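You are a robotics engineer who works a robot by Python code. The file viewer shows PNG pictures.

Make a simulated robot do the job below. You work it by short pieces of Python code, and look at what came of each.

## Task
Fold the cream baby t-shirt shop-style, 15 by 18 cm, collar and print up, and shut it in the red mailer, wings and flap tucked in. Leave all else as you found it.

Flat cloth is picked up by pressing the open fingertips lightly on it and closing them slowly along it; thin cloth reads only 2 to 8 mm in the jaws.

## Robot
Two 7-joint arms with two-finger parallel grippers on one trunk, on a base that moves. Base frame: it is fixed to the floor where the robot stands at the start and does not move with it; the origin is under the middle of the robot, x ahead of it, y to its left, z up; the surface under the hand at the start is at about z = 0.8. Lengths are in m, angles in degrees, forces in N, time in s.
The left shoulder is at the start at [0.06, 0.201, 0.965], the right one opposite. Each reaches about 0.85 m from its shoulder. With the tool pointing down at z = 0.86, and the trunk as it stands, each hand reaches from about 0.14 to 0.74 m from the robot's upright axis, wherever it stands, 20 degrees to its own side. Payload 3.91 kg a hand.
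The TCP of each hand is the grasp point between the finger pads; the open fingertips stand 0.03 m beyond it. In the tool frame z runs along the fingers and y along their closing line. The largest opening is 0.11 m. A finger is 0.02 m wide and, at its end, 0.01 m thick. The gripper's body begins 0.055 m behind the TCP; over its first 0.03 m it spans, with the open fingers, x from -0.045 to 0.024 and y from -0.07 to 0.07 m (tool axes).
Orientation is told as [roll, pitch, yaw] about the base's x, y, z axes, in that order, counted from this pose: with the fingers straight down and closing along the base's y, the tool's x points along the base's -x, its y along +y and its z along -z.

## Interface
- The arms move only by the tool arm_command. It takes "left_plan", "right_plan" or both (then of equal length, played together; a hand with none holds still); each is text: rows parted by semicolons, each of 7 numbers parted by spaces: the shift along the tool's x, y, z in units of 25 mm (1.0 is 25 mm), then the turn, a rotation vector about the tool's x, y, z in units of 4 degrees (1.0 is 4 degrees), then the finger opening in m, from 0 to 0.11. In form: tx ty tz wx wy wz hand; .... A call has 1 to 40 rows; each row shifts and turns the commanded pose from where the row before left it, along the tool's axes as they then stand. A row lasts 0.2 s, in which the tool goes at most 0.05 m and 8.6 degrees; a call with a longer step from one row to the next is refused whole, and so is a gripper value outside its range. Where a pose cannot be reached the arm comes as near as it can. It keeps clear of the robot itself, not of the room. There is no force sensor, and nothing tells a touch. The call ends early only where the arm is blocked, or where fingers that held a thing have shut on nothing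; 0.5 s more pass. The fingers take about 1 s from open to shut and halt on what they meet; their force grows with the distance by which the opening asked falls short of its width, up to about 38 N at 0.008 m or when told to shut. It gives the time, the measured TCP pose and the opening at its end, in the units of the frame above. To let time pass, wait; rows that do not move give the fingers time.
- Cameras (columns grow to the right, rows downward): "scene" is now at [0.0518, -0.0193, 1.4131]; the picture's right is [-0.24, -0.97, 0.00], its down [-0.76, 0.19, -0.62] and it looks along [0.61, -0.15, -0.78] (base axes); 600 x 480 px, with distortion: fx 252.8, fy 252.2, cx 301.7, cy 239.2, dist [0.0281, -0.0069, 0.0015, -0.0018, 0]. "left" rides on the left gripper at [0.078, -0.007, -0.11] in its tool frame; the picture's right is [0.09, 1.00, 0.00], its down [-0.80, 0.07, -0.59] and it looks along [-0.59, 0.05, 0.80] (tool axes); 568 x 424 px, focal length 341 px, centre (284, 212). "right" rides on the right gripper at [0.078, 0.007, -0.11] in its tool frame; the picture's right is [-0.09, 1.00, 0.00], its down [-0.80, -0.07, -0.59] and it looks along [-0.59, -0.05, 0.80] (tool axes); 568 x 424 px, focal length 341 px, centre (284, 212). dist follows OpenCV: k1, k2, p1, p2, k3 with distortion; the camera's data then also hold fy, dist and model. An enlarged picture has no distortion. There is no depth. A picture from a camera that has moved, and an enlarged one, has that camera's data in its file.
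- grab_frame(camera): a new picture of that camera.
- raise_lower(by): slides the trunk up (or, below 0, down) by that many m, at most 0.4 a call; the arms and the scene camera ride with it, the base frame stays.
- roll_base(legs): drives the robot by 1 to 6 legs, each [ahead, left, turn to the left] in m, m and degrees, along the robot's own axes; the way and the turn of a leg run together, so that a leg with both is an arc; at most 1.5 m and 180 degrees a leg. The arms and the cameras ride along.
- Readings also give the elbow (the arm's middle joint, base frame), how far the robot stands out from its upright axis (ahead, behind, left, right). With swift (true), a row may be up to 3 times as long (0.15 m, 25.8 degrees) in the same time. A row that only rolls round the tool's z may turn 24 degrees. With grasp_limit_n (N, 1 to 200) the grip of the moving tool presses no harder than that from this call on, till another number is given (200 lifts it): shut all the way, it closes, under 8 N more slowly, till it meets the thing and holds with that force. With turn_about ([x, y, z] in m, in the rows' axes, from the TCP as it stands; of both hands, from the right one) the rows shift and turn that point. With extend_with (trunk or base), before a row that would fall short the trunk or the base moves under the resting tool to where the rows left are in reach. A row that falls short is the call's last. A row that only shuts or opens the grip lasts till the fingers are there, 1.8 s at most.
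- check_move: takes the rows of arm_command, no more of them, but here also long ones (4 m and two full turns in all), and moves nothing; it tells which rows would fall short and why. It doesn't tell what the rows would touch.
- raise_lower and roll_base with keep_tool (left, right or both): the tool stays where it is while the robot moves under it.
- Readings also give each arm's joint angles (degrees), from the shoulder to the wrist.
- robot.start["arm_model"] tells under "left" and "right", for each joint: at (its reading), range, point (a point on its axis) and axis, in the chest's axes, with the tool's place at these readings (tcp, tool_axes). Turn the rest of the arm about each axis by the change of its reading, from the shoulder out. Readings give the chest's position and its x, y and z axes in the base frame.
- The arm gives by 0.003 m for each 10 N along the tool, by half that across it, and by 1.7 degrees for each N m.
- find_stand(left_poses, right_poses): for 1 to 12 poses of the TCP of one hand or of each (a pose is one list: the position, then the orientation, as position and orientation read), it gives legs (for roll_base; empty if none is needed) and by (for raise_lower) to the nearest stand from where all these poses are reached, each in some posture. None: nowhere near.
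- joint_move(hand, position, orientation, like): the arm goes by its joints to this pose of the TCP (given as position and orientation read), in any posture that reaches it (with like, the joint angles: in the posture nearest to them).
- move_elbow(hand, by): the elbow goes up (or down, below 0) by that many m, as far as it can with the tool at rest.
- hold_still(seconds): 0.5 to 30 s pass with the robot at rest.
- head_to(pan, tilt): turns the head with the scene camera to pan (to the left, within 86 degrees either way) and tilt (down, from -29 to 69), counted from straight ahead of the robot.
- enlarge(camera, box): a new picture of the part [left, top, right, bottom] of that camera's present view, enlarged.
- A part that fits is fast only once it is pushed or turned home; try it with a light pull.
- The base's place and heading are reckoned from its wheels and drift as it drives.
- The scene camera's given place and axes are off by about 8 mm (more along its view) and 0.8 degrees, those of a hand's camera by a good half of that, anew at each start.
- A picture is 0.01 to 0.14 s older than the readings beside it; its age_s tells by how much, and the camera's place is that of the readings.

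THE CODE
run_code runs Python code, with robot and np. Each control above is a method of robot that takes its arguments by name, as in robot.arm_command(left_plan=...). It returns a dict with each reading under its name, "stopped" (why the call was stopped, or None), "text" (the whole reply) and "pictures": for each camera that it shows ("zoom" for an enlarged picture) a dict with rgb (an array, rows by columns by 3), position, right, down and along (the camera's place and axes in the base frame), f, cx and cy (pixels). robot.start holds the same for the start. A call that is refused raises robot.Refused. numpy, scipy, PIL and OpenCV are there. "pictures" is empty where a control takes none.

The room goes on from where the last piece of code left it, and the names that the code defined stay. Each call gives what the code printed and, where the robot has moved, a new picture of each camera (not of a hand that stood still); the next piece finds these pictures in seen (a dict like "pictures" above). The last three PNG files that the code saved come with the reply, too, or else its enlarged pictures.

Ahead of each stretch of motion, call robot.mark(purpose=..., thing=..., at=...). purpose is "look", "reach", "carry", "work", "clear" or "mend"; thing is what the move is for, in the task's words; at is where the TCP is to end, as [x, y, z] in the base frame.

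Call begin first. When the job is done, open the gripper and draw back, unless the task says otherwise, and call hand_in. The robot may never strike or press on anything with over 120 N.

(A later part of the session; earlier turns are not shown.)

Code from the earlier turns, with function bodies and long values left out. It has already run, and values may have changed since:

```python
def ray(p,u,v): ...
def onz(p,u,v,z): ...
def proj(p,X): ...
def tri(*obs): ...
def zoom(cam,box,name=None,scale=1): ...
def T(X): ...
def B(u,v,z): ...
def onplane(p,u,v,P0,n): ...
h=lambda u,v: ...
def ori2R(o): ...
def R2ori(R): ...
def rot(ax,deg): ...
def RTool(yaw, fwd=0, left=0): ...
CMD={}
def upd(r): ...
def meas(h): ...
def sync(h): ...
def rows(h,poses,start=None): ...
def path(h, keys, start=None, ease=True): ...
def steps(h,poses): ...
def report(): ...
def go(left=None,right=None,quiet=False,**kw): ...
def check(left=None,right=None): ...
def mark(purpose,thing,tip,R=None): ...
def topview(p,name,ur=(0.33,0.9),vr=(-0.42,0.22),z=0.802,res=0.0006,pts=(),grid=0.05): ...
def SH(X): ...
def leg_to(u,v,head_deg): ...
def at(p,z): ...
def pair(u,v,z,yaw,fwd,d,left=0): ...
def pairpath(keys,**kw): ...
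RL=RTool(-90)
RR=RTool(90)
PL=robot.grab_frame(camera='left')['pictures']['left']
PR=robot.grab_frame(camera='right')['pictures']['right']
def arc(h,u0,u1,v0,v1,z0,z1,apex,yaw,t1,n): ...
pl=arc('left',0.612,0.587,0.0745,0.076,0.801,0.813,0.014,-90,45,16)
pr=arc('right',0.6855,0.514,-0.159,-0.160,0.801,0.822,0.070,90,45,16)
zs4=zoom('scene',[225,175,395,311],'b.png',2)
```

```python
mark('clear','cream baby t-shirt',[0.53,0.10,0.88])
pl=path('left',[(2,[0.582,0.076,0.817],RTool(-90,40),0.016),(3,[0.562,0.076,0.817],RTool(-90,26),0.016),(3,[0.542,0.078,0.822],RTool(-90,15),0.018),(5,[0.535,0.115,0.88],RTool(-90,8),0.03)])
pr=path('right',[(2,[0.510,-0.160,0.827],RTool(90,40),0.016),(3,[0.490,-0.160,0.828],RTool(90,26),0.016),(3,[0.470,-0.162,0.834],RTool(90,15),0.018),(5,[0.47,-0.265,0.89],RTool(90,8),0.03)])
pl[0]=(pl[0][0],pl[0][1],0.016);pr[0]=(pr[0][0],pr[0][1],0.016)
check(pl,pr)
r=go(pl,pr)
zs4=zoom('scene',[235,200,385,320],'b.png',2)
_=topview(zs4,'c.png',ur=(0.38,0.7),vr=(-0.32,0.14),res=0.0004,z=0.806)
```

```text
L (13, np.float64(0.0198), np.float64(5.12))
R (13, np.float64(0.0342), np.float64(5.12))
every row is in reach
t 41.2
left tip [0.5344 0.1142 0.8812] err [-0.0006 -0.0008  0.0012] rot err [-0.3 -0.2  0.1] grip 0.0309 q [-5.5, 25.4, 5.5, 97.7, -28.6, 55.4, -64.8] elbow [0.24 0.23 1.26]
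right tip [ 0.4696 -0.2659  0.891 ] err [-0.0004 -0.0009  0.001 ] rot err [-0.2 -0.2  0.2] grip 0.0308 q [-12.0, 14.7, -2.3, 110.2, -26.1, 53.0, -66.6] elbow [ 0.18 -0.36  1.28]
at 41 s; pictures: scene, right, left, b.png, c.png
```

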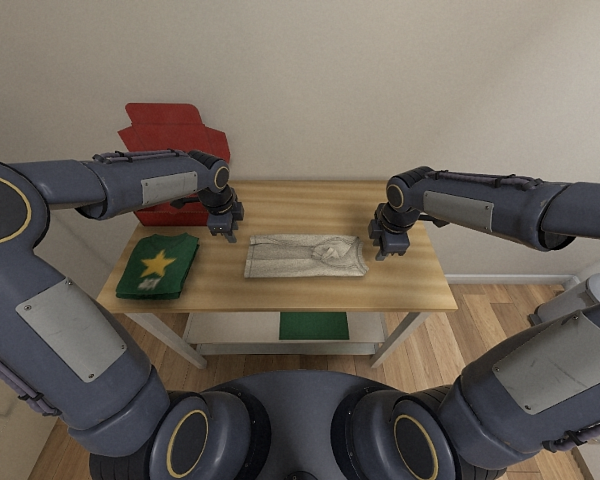

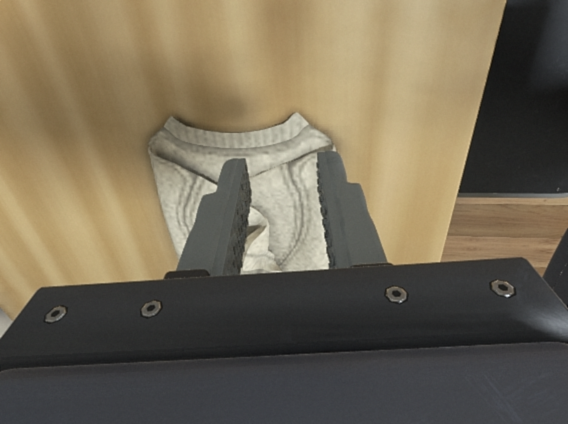

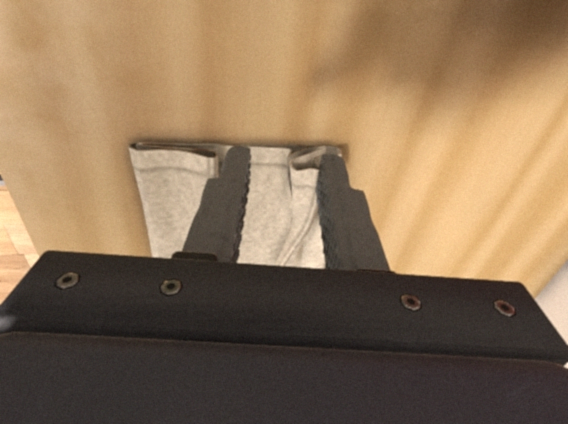

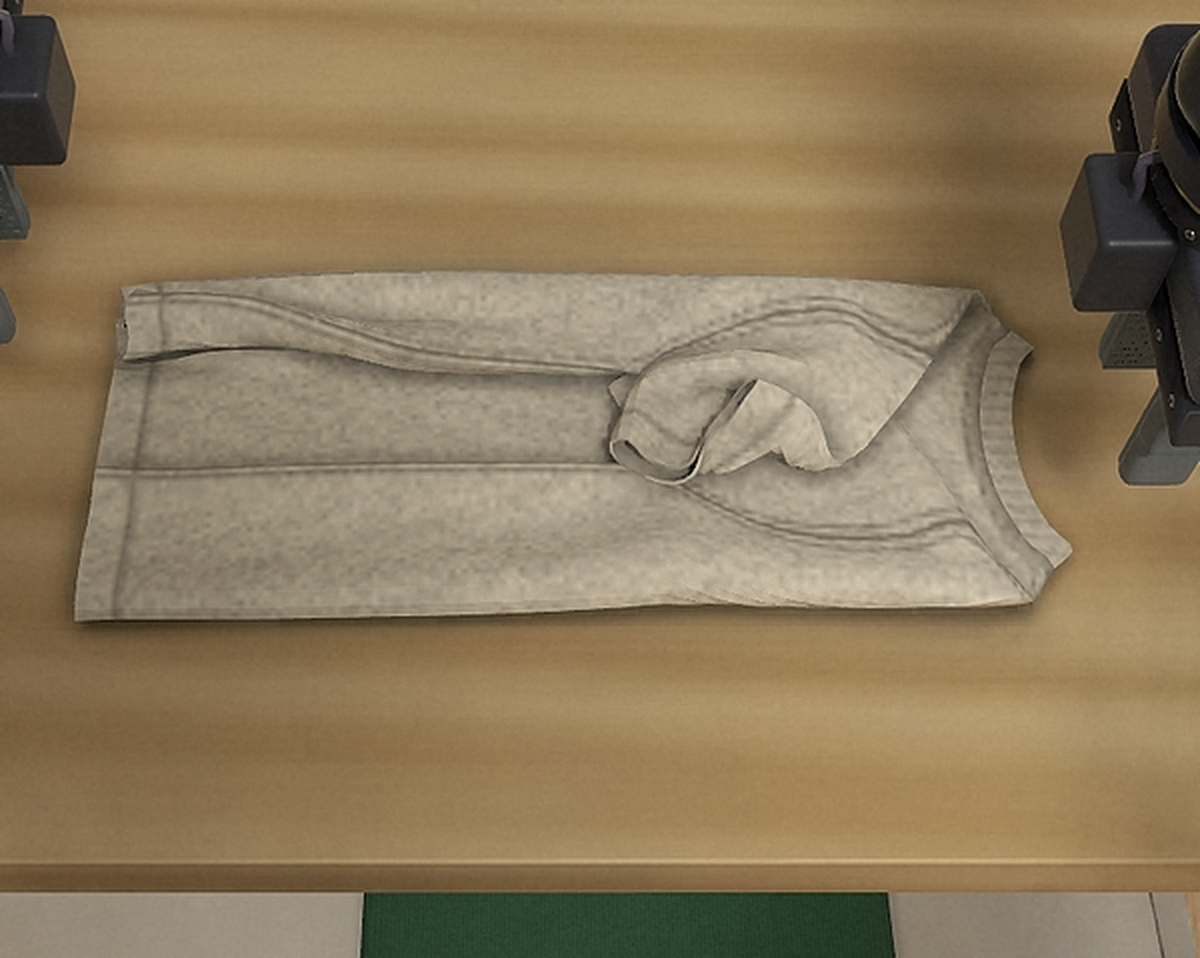

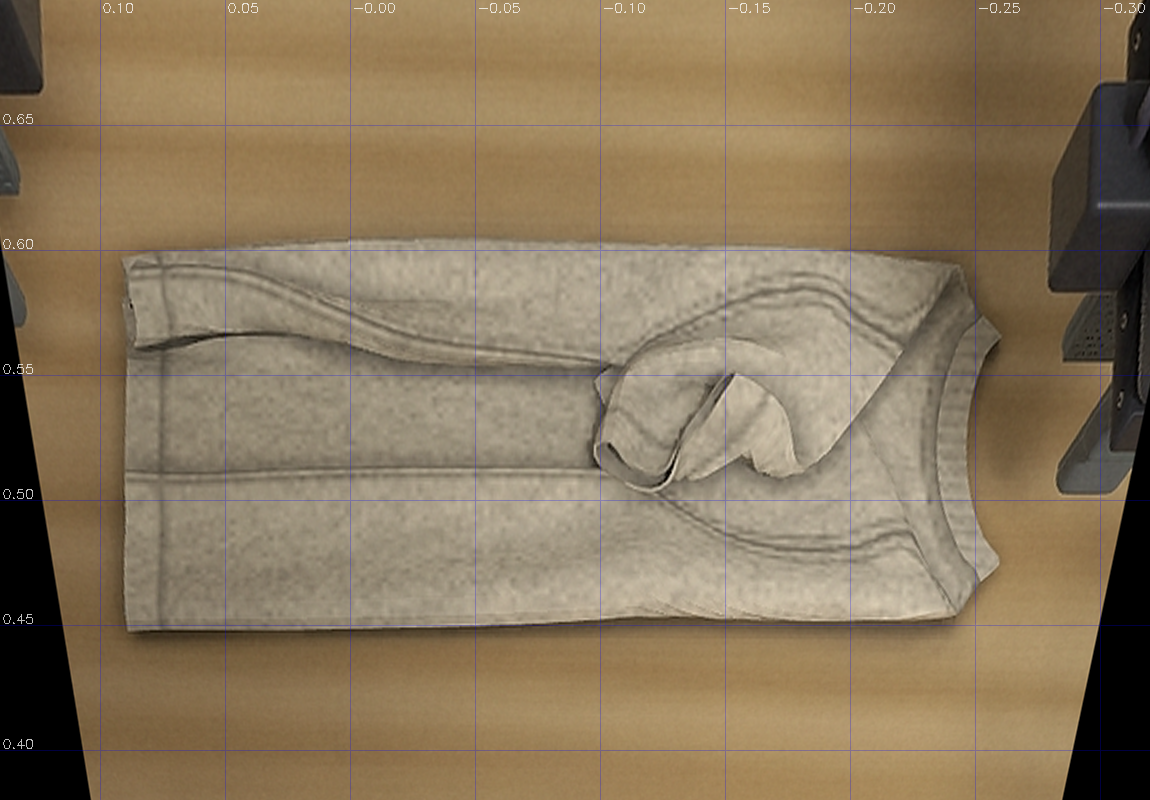

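```python
zr=zoom('right',[140,100,360,280],'a.png',2)
zl=zoom('left',[200,120,380,275],'b.png',2)
zq=zoom('scene',[300,228,364,280],'c.png',2)
```

```text
at 41 s; pictures: a.png, b.png, c.png
```

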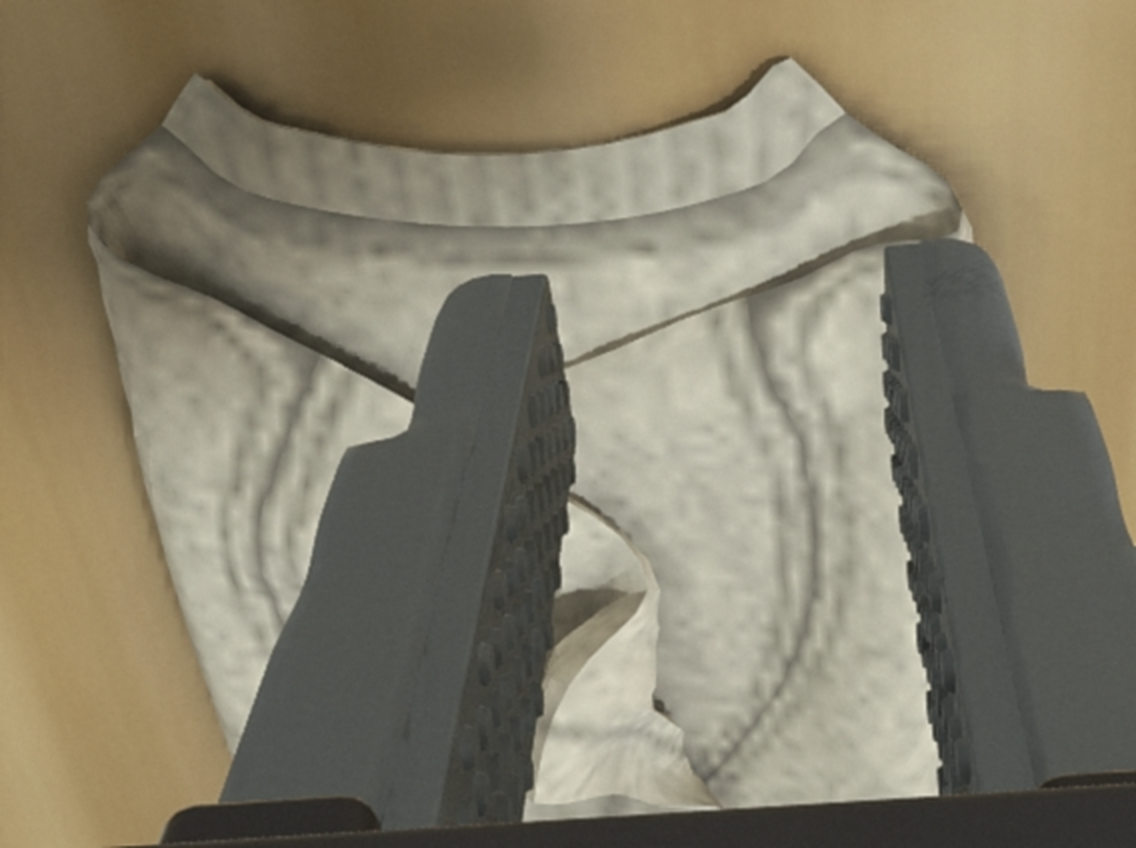

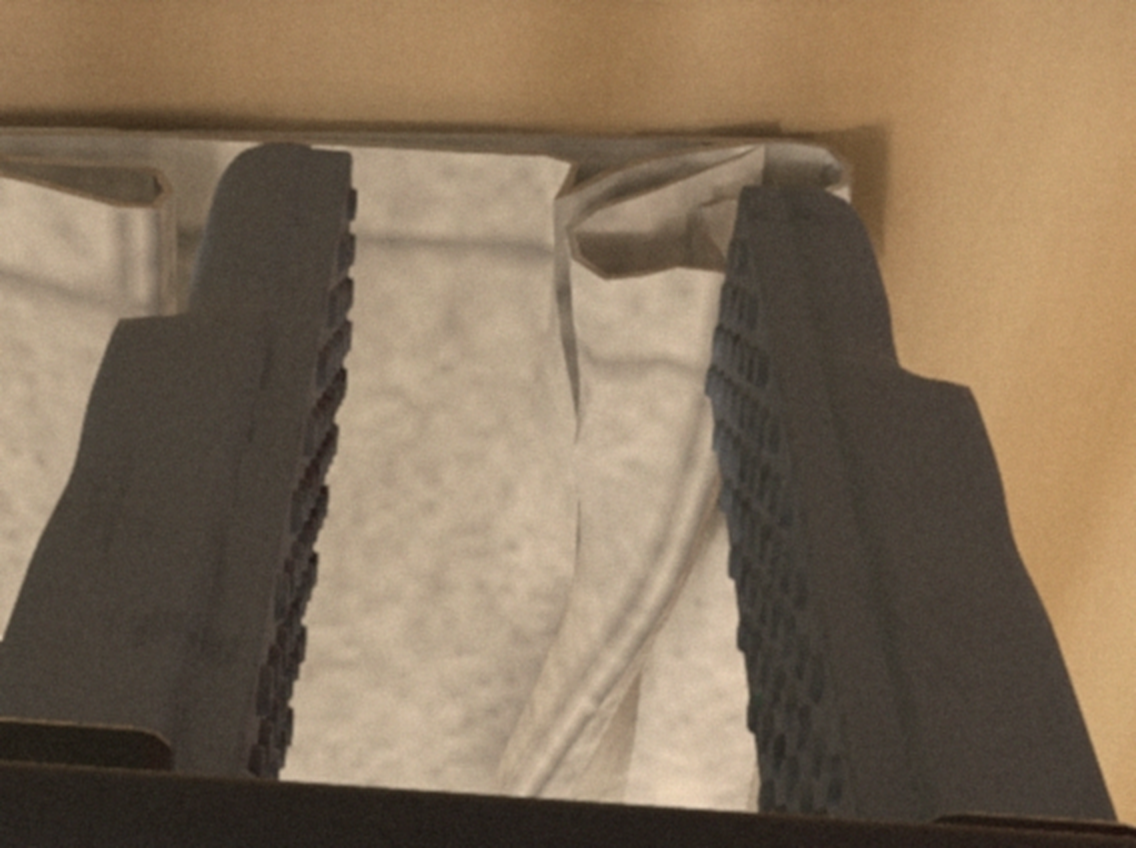

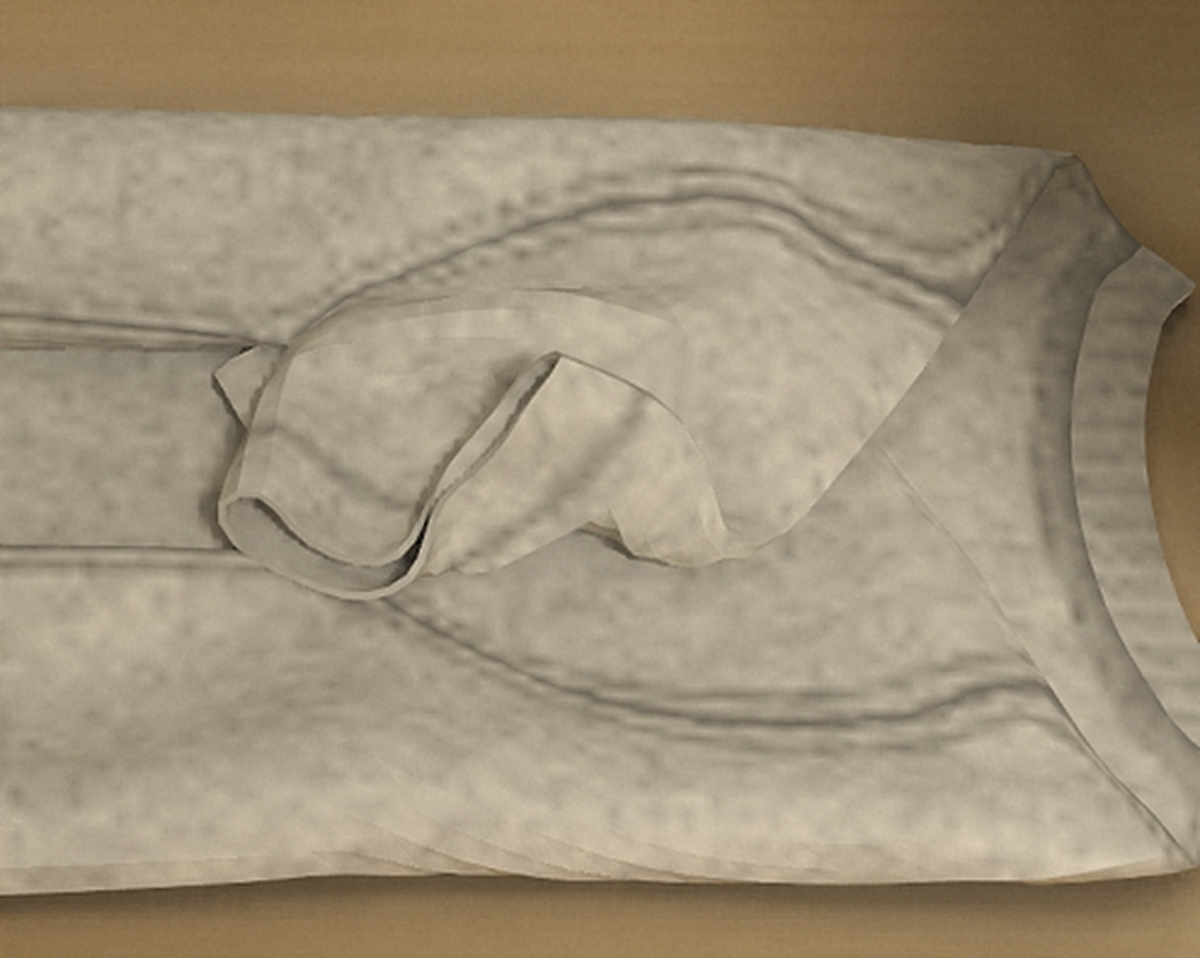

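```python
def fix(p):
    q=dict(p); q['position']=np.array(p['position'])+B(-0.0045,-0.002,0); return q
zqf=fix(zq); zs4f=fix(zs4)
for n,o in dict(neckF=[(zqf,1193,288),(zr,197,73)],ribF=[(zqf,1141,246),(zr,163,127)],foldF=[(zqf,1075,156),(zr,88,210)],s1=[(zqf,1045,690),(zr,750,295)],s2=[(zqf,965,305),(zr,322,360)],kink=[(zqf,725,545),(zr,645,592)],nick=[(zqf,585,530),(zr,660,708)],neckN=[(zs4f,1072,550),(zr,792,58)],
   hem1=[(zs4f,97,468),(zl,172,200)],z=[(zs4f,125,360),(zl,590,268)],ztop=[(zs4f,123,288),(zl,728,272)]).items():
    X,e=tri(*[(p,u/2,v/2) for p,u,v in o]);print(n,T(X),e)
for z in(0.812,0.818,0.824): print(T(onz(zqf,279,176,z)),T(onz(zqf,270,145,z)))
```

```text
neckF [ 0.5626 -0.2623  0.8047] [0.0013, 0.0013]
ribF [ 0.5699 -0.2545  0.8066] [0.0011, 0.0011]
foldF [ 0.5827 -0.2442  0.8142] [0.0007, 0.0007]
s1 [ 0.4806 -0.2256  0.8085] [0.0008, 0.0008]
s2 [ 0.5479 -0.2204  0.8192] [0.0011, 0.0011]
kink [ 0.5    -0.1765  0.8211] [0.0014, 0.0014]
nick [ 0.4991 -0.1544  0.8262] [0.0012, 0.0012]
neckN [ 0.4721 -0.2618  0.8044] [0.001, 0.001]
hem1 [0.5017 0.0857 0.8129] [0.0002, 0.0002]
z [0.5512 0.0801 0.8155] [0.0022, 0.0022]
ztop [0.5694 0.0835 0.8287] [0.003, 0.003]
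[ 0.5427 -0.1551  0.812 ] [ 0.5554 -0.1531  0.812 ]
[ 0.5382 -0.1542  0.818 ] [ 0.5508 -0.1522  0.818 ]
[ 0.5336 -0.1534  0.824 ] [ 0.5461 -0.1514  0.824 ]
at 41 s; pictures: none, as the robot has not moved
```

```python
mark('mend','cream baby t-shirt',[0.465,-0.158,0.818])
pl=path('left',[(5,[0.60,0.075,0.842],RL,0.0),(3,[0.597,0.070,0.816],RL,0.0),(5,[0.562,0.070,0.8135],RL,0.0),(4,[0.532,0.070,0.8145],RL,0.0),(4,[0.53,0.095,0.865],RL,0.0)])
pr=path('right',[(5,[0.552,-0.165,0.85],RR,0.0),(3,[0.554,-0.152,0.817],RR,0.0),(5,[0.505,-0.155,0.816],RR,0.0),(4,[0.464,-0.158,0.817],RR,0.0),(4,[0.462,-0.225,0.87],RR,0.0)])
check(pl,pr)
r=go(pl,pr)
zs4=fix(zoom('scene',[235,200,385,320],'b.png',2))
_=topview(zs4,'c.png',ur=(0.38,0.7),vr=(-0.32,0.14),res=0.0004,z=0.808)
```

```text
L (21, np.float64(0.0251), np.float64(2.37))
R (21, np.float64(0.0388), np.float64(2.37))
every row is in reach
t 46.3
left tip [0.5292 0.0948 0.8658] err [-0.0008 -0.0002  0.0008] rot err [-0.1 -0.1  0.1] grip 0.0 q [-6.5, 31.5, 6.2, 92.2, -25.7, 63.0, -64.8] elbow [0.27 0.21 1.24]
right tip [ 0.4612 -0.2253  0.8705] err [-0.0008 -0.0003  0.0005] rot err [-0.  0.  0.] grip 0.0 q [-14.2, 22.4, -0.2, 106.2, -22.9, 58.4, -62.9] elbow [ 0.22 -0.35  1.27]
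at 46 s; pictures: scene, right, left, b.png, c.png
```

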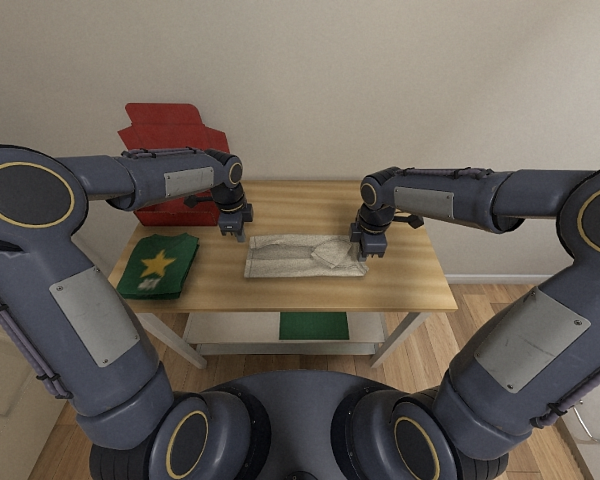

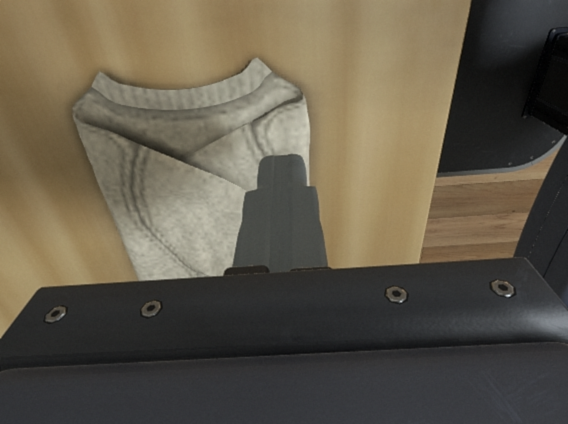

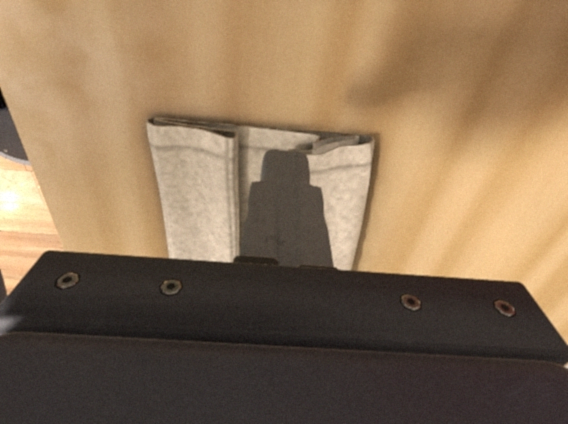

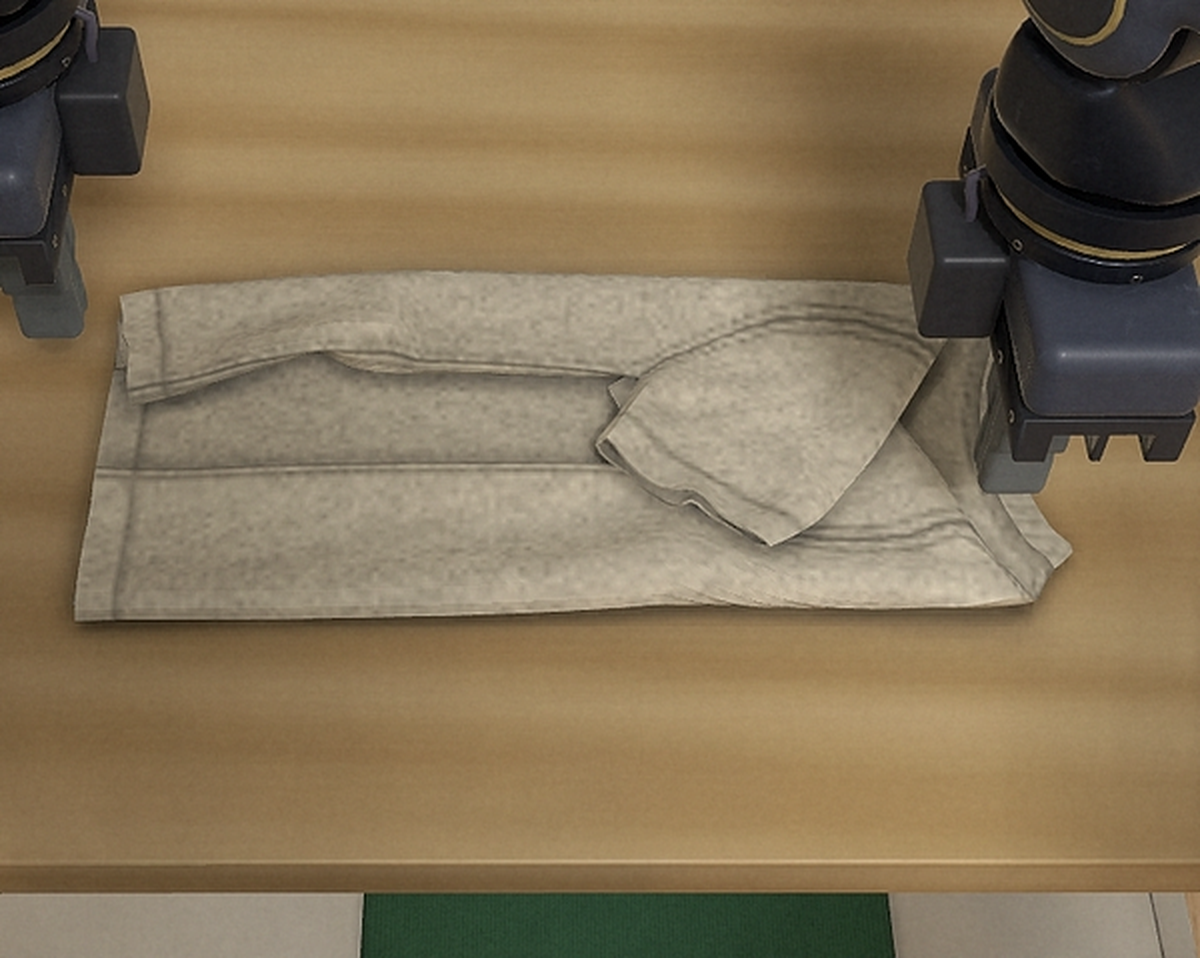

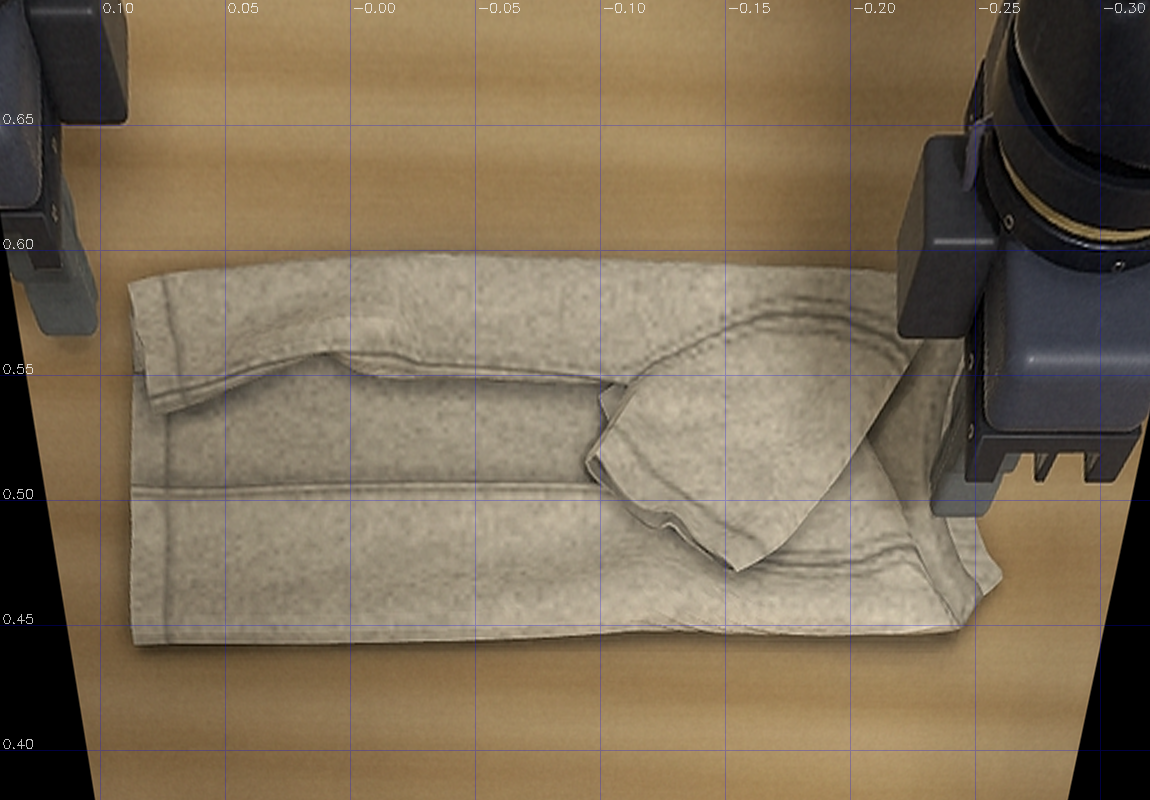

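```python
RLf=RTool(0); RRn=RTool(0,40)
pl=path('left',[(7,[0.565,-0.06,0.875],RTool(-42),0.03),(8,[0.571,-0.223,0.84],RLf,0.03)])
pr=path('right',[(7,[0.455,-0.235,0.868],RTool(42,24),0.03),(8,[0.468,-0.223,0.845],RRn,0.03)])
check(pl,pr)
def foldkeys(u,dz,R):
    return [(3,[u,-0.195,0.835+dz],R,0),(3,[u,-0.15,0.872+dz],R,0),(3,[u,-0.08,0.882+dz],R,0),(4,[u,0.0,0.858+dz],R,0),(5,[u,0.053,0.826+dz],R,0)]
sl=(np.array([0.571,-0.209,0.801]),RLf,0.);sr=(np.array([0.468,-0.209,0.8074]),RRn,0.)
check(pl+[sl]+path('left',foldkeys(0.571,0,RLf),start=sl),pr+[sr]+path('right',foldkeys(0.468,0.0064,RRn),start=sr))
```

```text
L (15, np.float64(0.0302), np.float64(9.13))
R (15, np.float64(0.0055), np.float64(10.17))
every row is in reach
L (34, np.float64(0.0414), np.float64(9.13))
R (34, np.float64(0.0401), np.float64(10.17))
every row is in reach
at 46 s; pictures: scene
```

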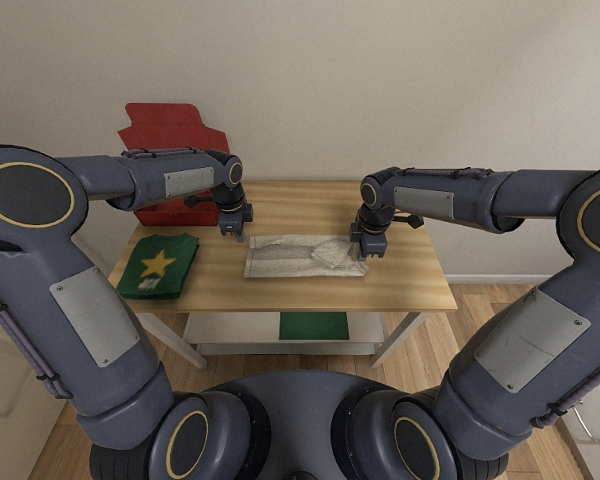

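```python
pl=path('left',[(9,[0.568,-0.06,0.875],RTool(-45),0.03),(10,[0.572,-0.223,0.84],RLf,0.03)])
pr=path('right',[(9,[0.457,-0.233,0.866],RTool(45,23),0.03),(10,[0.468,-0.223,0.845],RRn,0.03)])
check(pl,pr)
mark('reach','cream baby t-shirt',*pl[-1][:2])
r=go(pl,pr)
PL=robot.grab_frame(camera='left')['pictures']['left'];PR=robot.grab_frame(camera='right')['pictures']['right']
_=topview(PL,'a.png',ur=(0.42,0.64),vr=(-0.3,-0.1),res=0.0003,grid=0.02,z=0.81,pts=[CMD['left'][0]])
_=topview(PR,'b.png',ur=(0.42,0.64),vr=(-0.3,-0.1),res=0.0003,grid=0.02,z=0.81,pts=[CMD['right'][0]-[0.0077,0,0]])
```

```text
L (19, np.float64(0.0236), np.float64(6.63))
R (19, np.float64(0.0039), np.float64(7.45))
every row is in reach
t 51.0
left tip [ 0.571  -0.2236  0.8412] err [-0.001  -0.0006  0.0012] rot err [0.1 0.1 0.1] grip 0.0299 q [-41.3, 70.4, -8.1, 44.6, -8.4, 77.9, 40.6] elbow [ 0.34 -0.03  1.14]
right tip [ 0.4666 -0.2239  0.8457] err [-0.0014 -0.0009  0.0007] rot err [ 0.2 -0.1 -0. ] grip 0.03 q [-40.2, 17.6, -26.2, 139.0, -119.0, 21.3, 124.8] elbow [ 0.17 -0.32  1.29]
at 51 s; pictures: scene, right, left, a.png, b.png
```

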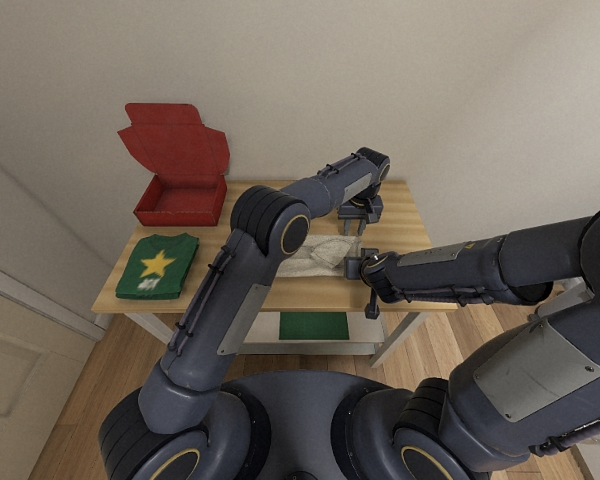

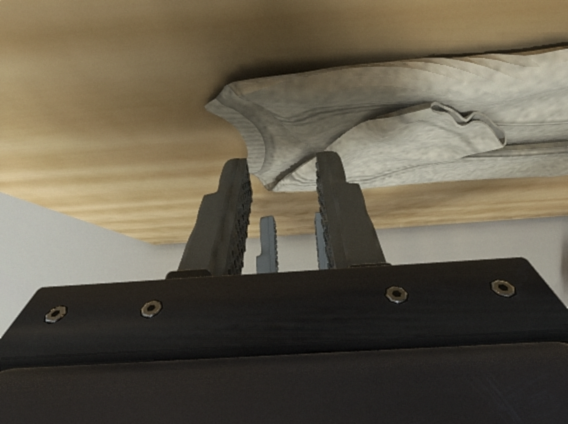

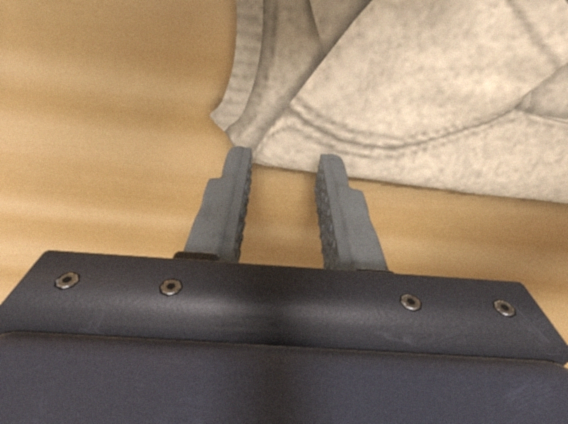

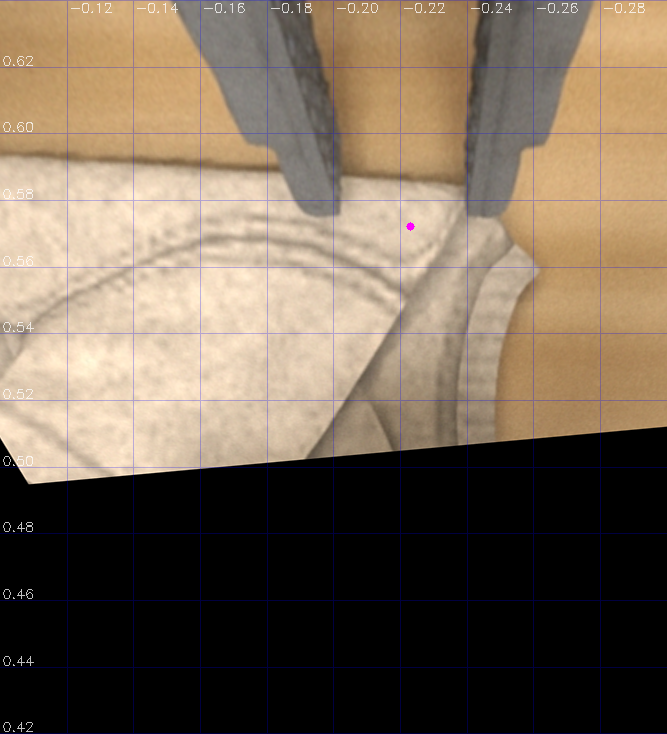

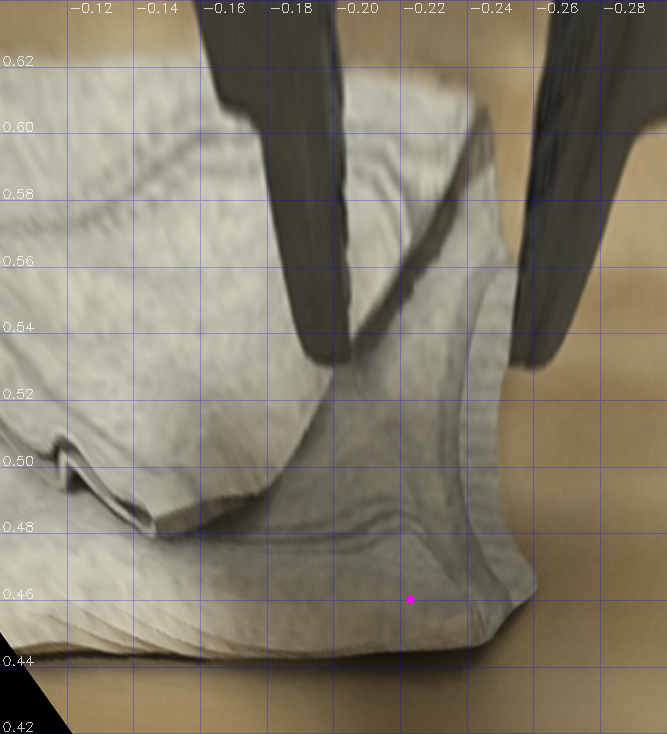

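```python
RLf=RTool(0,0,4); RRn=RTool(0,40,4)
mark('reach','cream baby t-shirt',[0.571,-0.218,0.802])
r=go(path('left',[(4,[0.571,-0.218,0.8015],RLf,0.034)]),path('right',[(4,[0.469,-0.218,0.8075],RRn,0.034)]))
mark('work','cream baby t-shirt',[0.571,-0.204,0.802])
r=go(path('left',[(7,[0.571,-0.2045,0.802],None,0.0),(1,None,None,0.0)],ease=False),path('right',[(7,[0.469,-0.2045,0.808],None,0.0),(1,None,None,0.0)],ease=False))
_=zoom('left',[170,30,400,205],'a.png',1.5);_=zoom('right',[170,60,400,235],'b.png',1.5)
```

```text
t 52.2
left tip [ 0.5701 -0.2189  0.8052] err [-0.0009 -0.0009  0.0037] rot err [-0.3 -0.2  0.1] grip 0.0329 q [-41.6, 73.9, -9.5, 45.0, -9.8, 76.2, 41.6] elbow [ 0.34 -0.04  1.13]
right tip [ 0.4681 -0.2192  0.8106] err [-0.0009 -0.0012  0.0031] rot err [-0.3 -0.3 -0.2] grip 0.033 q [-24.5, 24.2, -13.9, 140.2, -143.0, 26.4, 148.2] elbow [ 0.22 -0.32  1.27]
t 54.1
left tip [ 0.5709 -0.2056  0.8047] err [-0.0001 -0.0011  0.0027] rot err [-0.  -0.2 -0.1] grip 0.0051 q [-41.1, 72.1, -9.8, 48.2, -10.2, 74.7, 40.9] elbow [ 0.34 -0.03  1.14]
right tip [ 0.4683 -0.206   0.8103] err [-0.0007 -0.0015  0.0023] rot err [ 0.  -0.4  0.1] grip 0.005 q [-24.4, 25.3, -10.8, 139.8, -139.4, 27.9, 146.8] elbow [ 0.23 -0.32  1.27]
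at 54 s; pictures: scene, right, left, a.png, b.png
```

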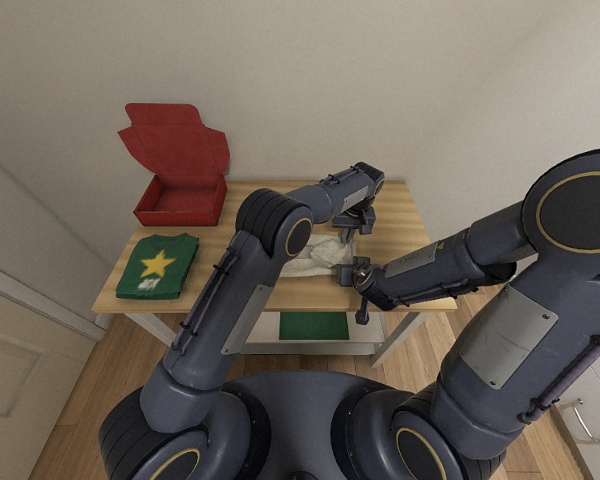

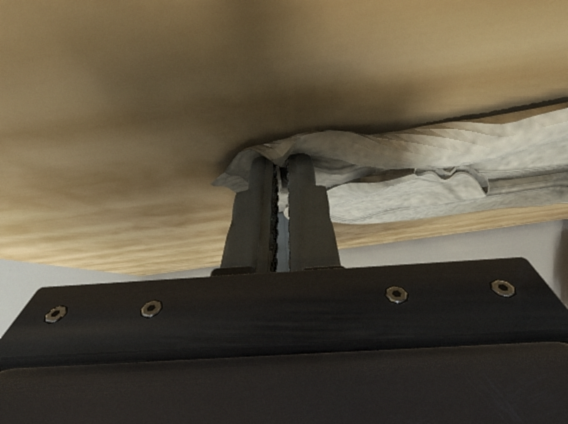

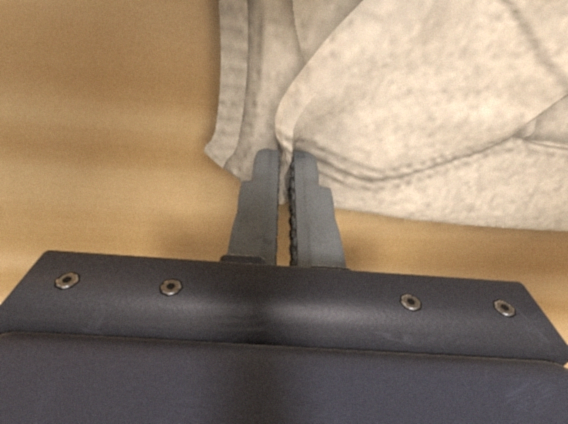

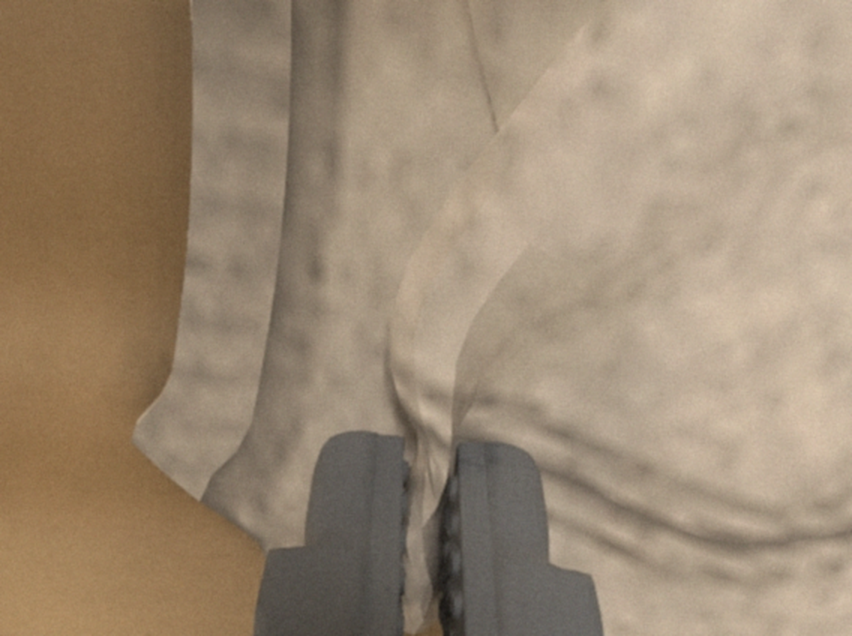

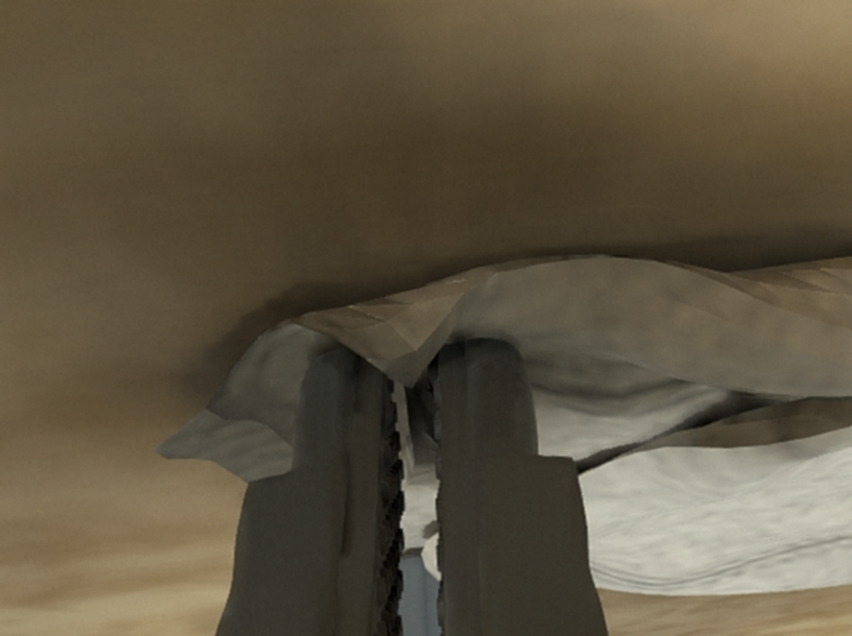

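```python
def foldkeys(u,dz,fw):
    return [(3,[u,-0.190,0.833+dz],RTool(0,fw,2),0),(3,[u,-0.148,0.868+dz],RTool(0,fw,-3),0),(3,[u,-0.082,0.880+dz],RTool(0,fw,-9),0),(4,[u,-0.003,0.858+dz],RTool(0,fw,-16),0),(5,[u,0.047,0.827+dz],RTool(0,fw,-20),0)]
pl=path('left',foldkeys(0.572,0,0));pr=path('right',foldkeys(0.468,0.006,40))
check(pl,pr)
mark('work','cream baby t-shirt',*pl[-1][:2])
r=go(pl,pr)
zs4=fix(zoom('scene',[225,205,345,301],'b.png',2))
```

```text
L (18, np.float64(0.0248), np.float64(2.07))
R (18, np.float64(0.0246), np.float64(2.07))
every row is in reach
t 58.8
left tip [0.572  0.0468 0.8266] err [-0.     -0.0002 -0.0004] rot err [ 0.1  0.1 -0. ] grip 0.0048 q [-5.8, 40.4, -2.3, 85.1, 1.6, 54.6, 3.2] elbow [0.32 0.2  1.21]
right tip [0.4671 0.0462 0.8342] err [-0.0009 -0.0008  0.0012] rot err [ 0.2  0.  -0.2] grip 0.0019 q [-64.0, 56.9, -6.1, 95.9, -61.8, 57.9, 94.3] elbow [ 0.22 -0.09  1.23]
at 59 s; pictures: scene, right, left, b.png
```

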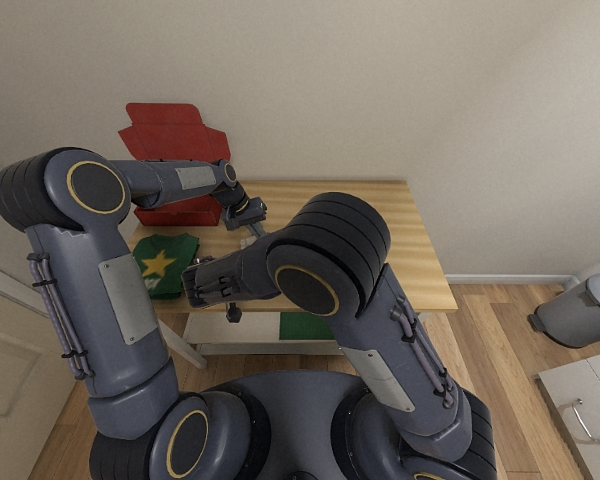

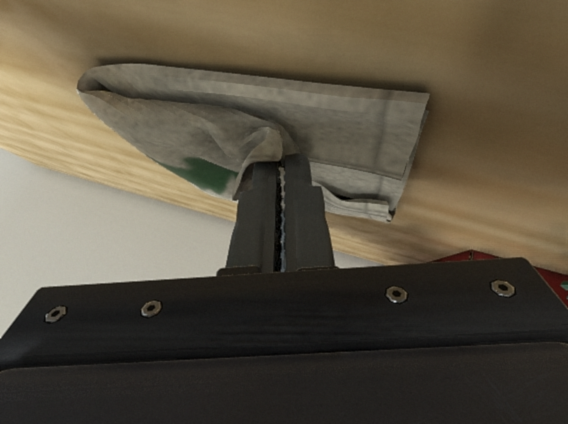

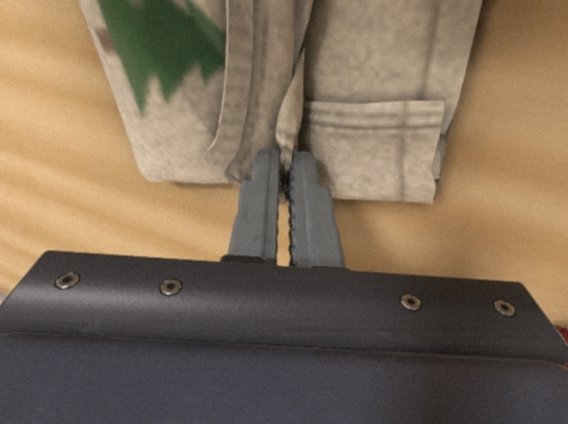

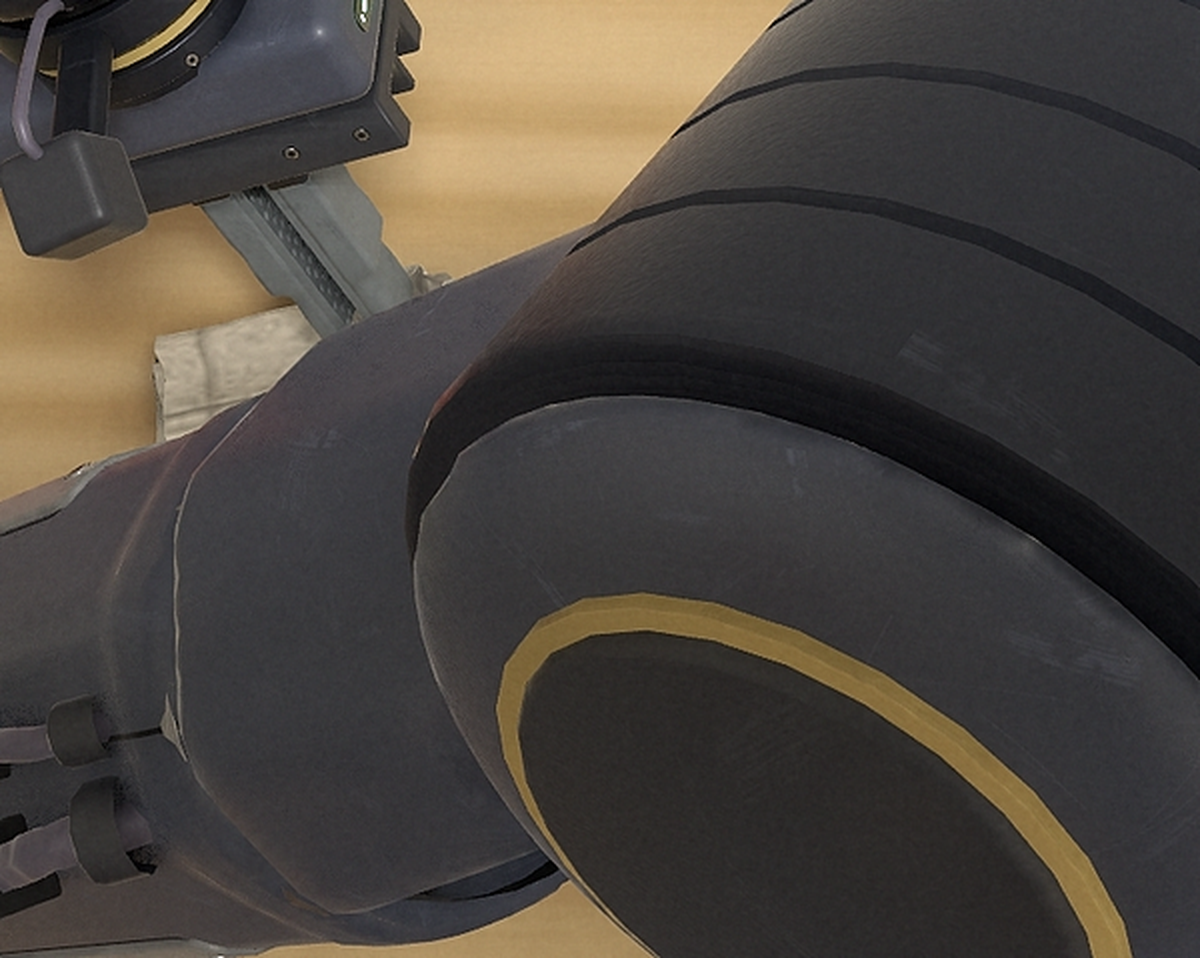

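```python
PL=seen['left'];PR=seen['right']
print('hemN',T(onz(PR,430,93,0.806)),'hemF',T(onz(PL,434,203,0.81)))
for z in (0.81,0.815,0.82): print('foldN',T(onz(PR,78,87,z)),'foldF',T(onz(PL,140,175,z)),'foldmid',T(onz(PL,80,10,z)))
_=topview(PL,'a.png',ur=(0.42,0.64),vr=(-0.14,0.12),res=0.0003,grid=0.02,z=0.815)
_=zoom('right',[60,30,340,240],'b.png',2)
_=zoom('left',[60,0,340,210],'c.png',2)
```

```text
hemN [0.4279 0.0943 0.806 ] hemF [0.5777 0.1177 0.81  ]
foldN [ 0.4841 -0.0872  0.81  ] foldF [ 0.6103 -0.0509  0.81  ] foldmid [ 0.5219 -0.0692  0.81  ]
foldN [ 0.473  -0.0765  0.815 ] foldF [ 0.6064 -0.0462  0.815 ] foldmid [ 0.521  -0.0639  0.815 ]
foldN [ 0.4618 -0.0659  0.82  ] foldF [ 0.6025 -0.0415  0.82  ] foldmid [ 0.52   -0.0586  0.82  ]
at 59 s; pictures: a.png, b.png, c.png
```

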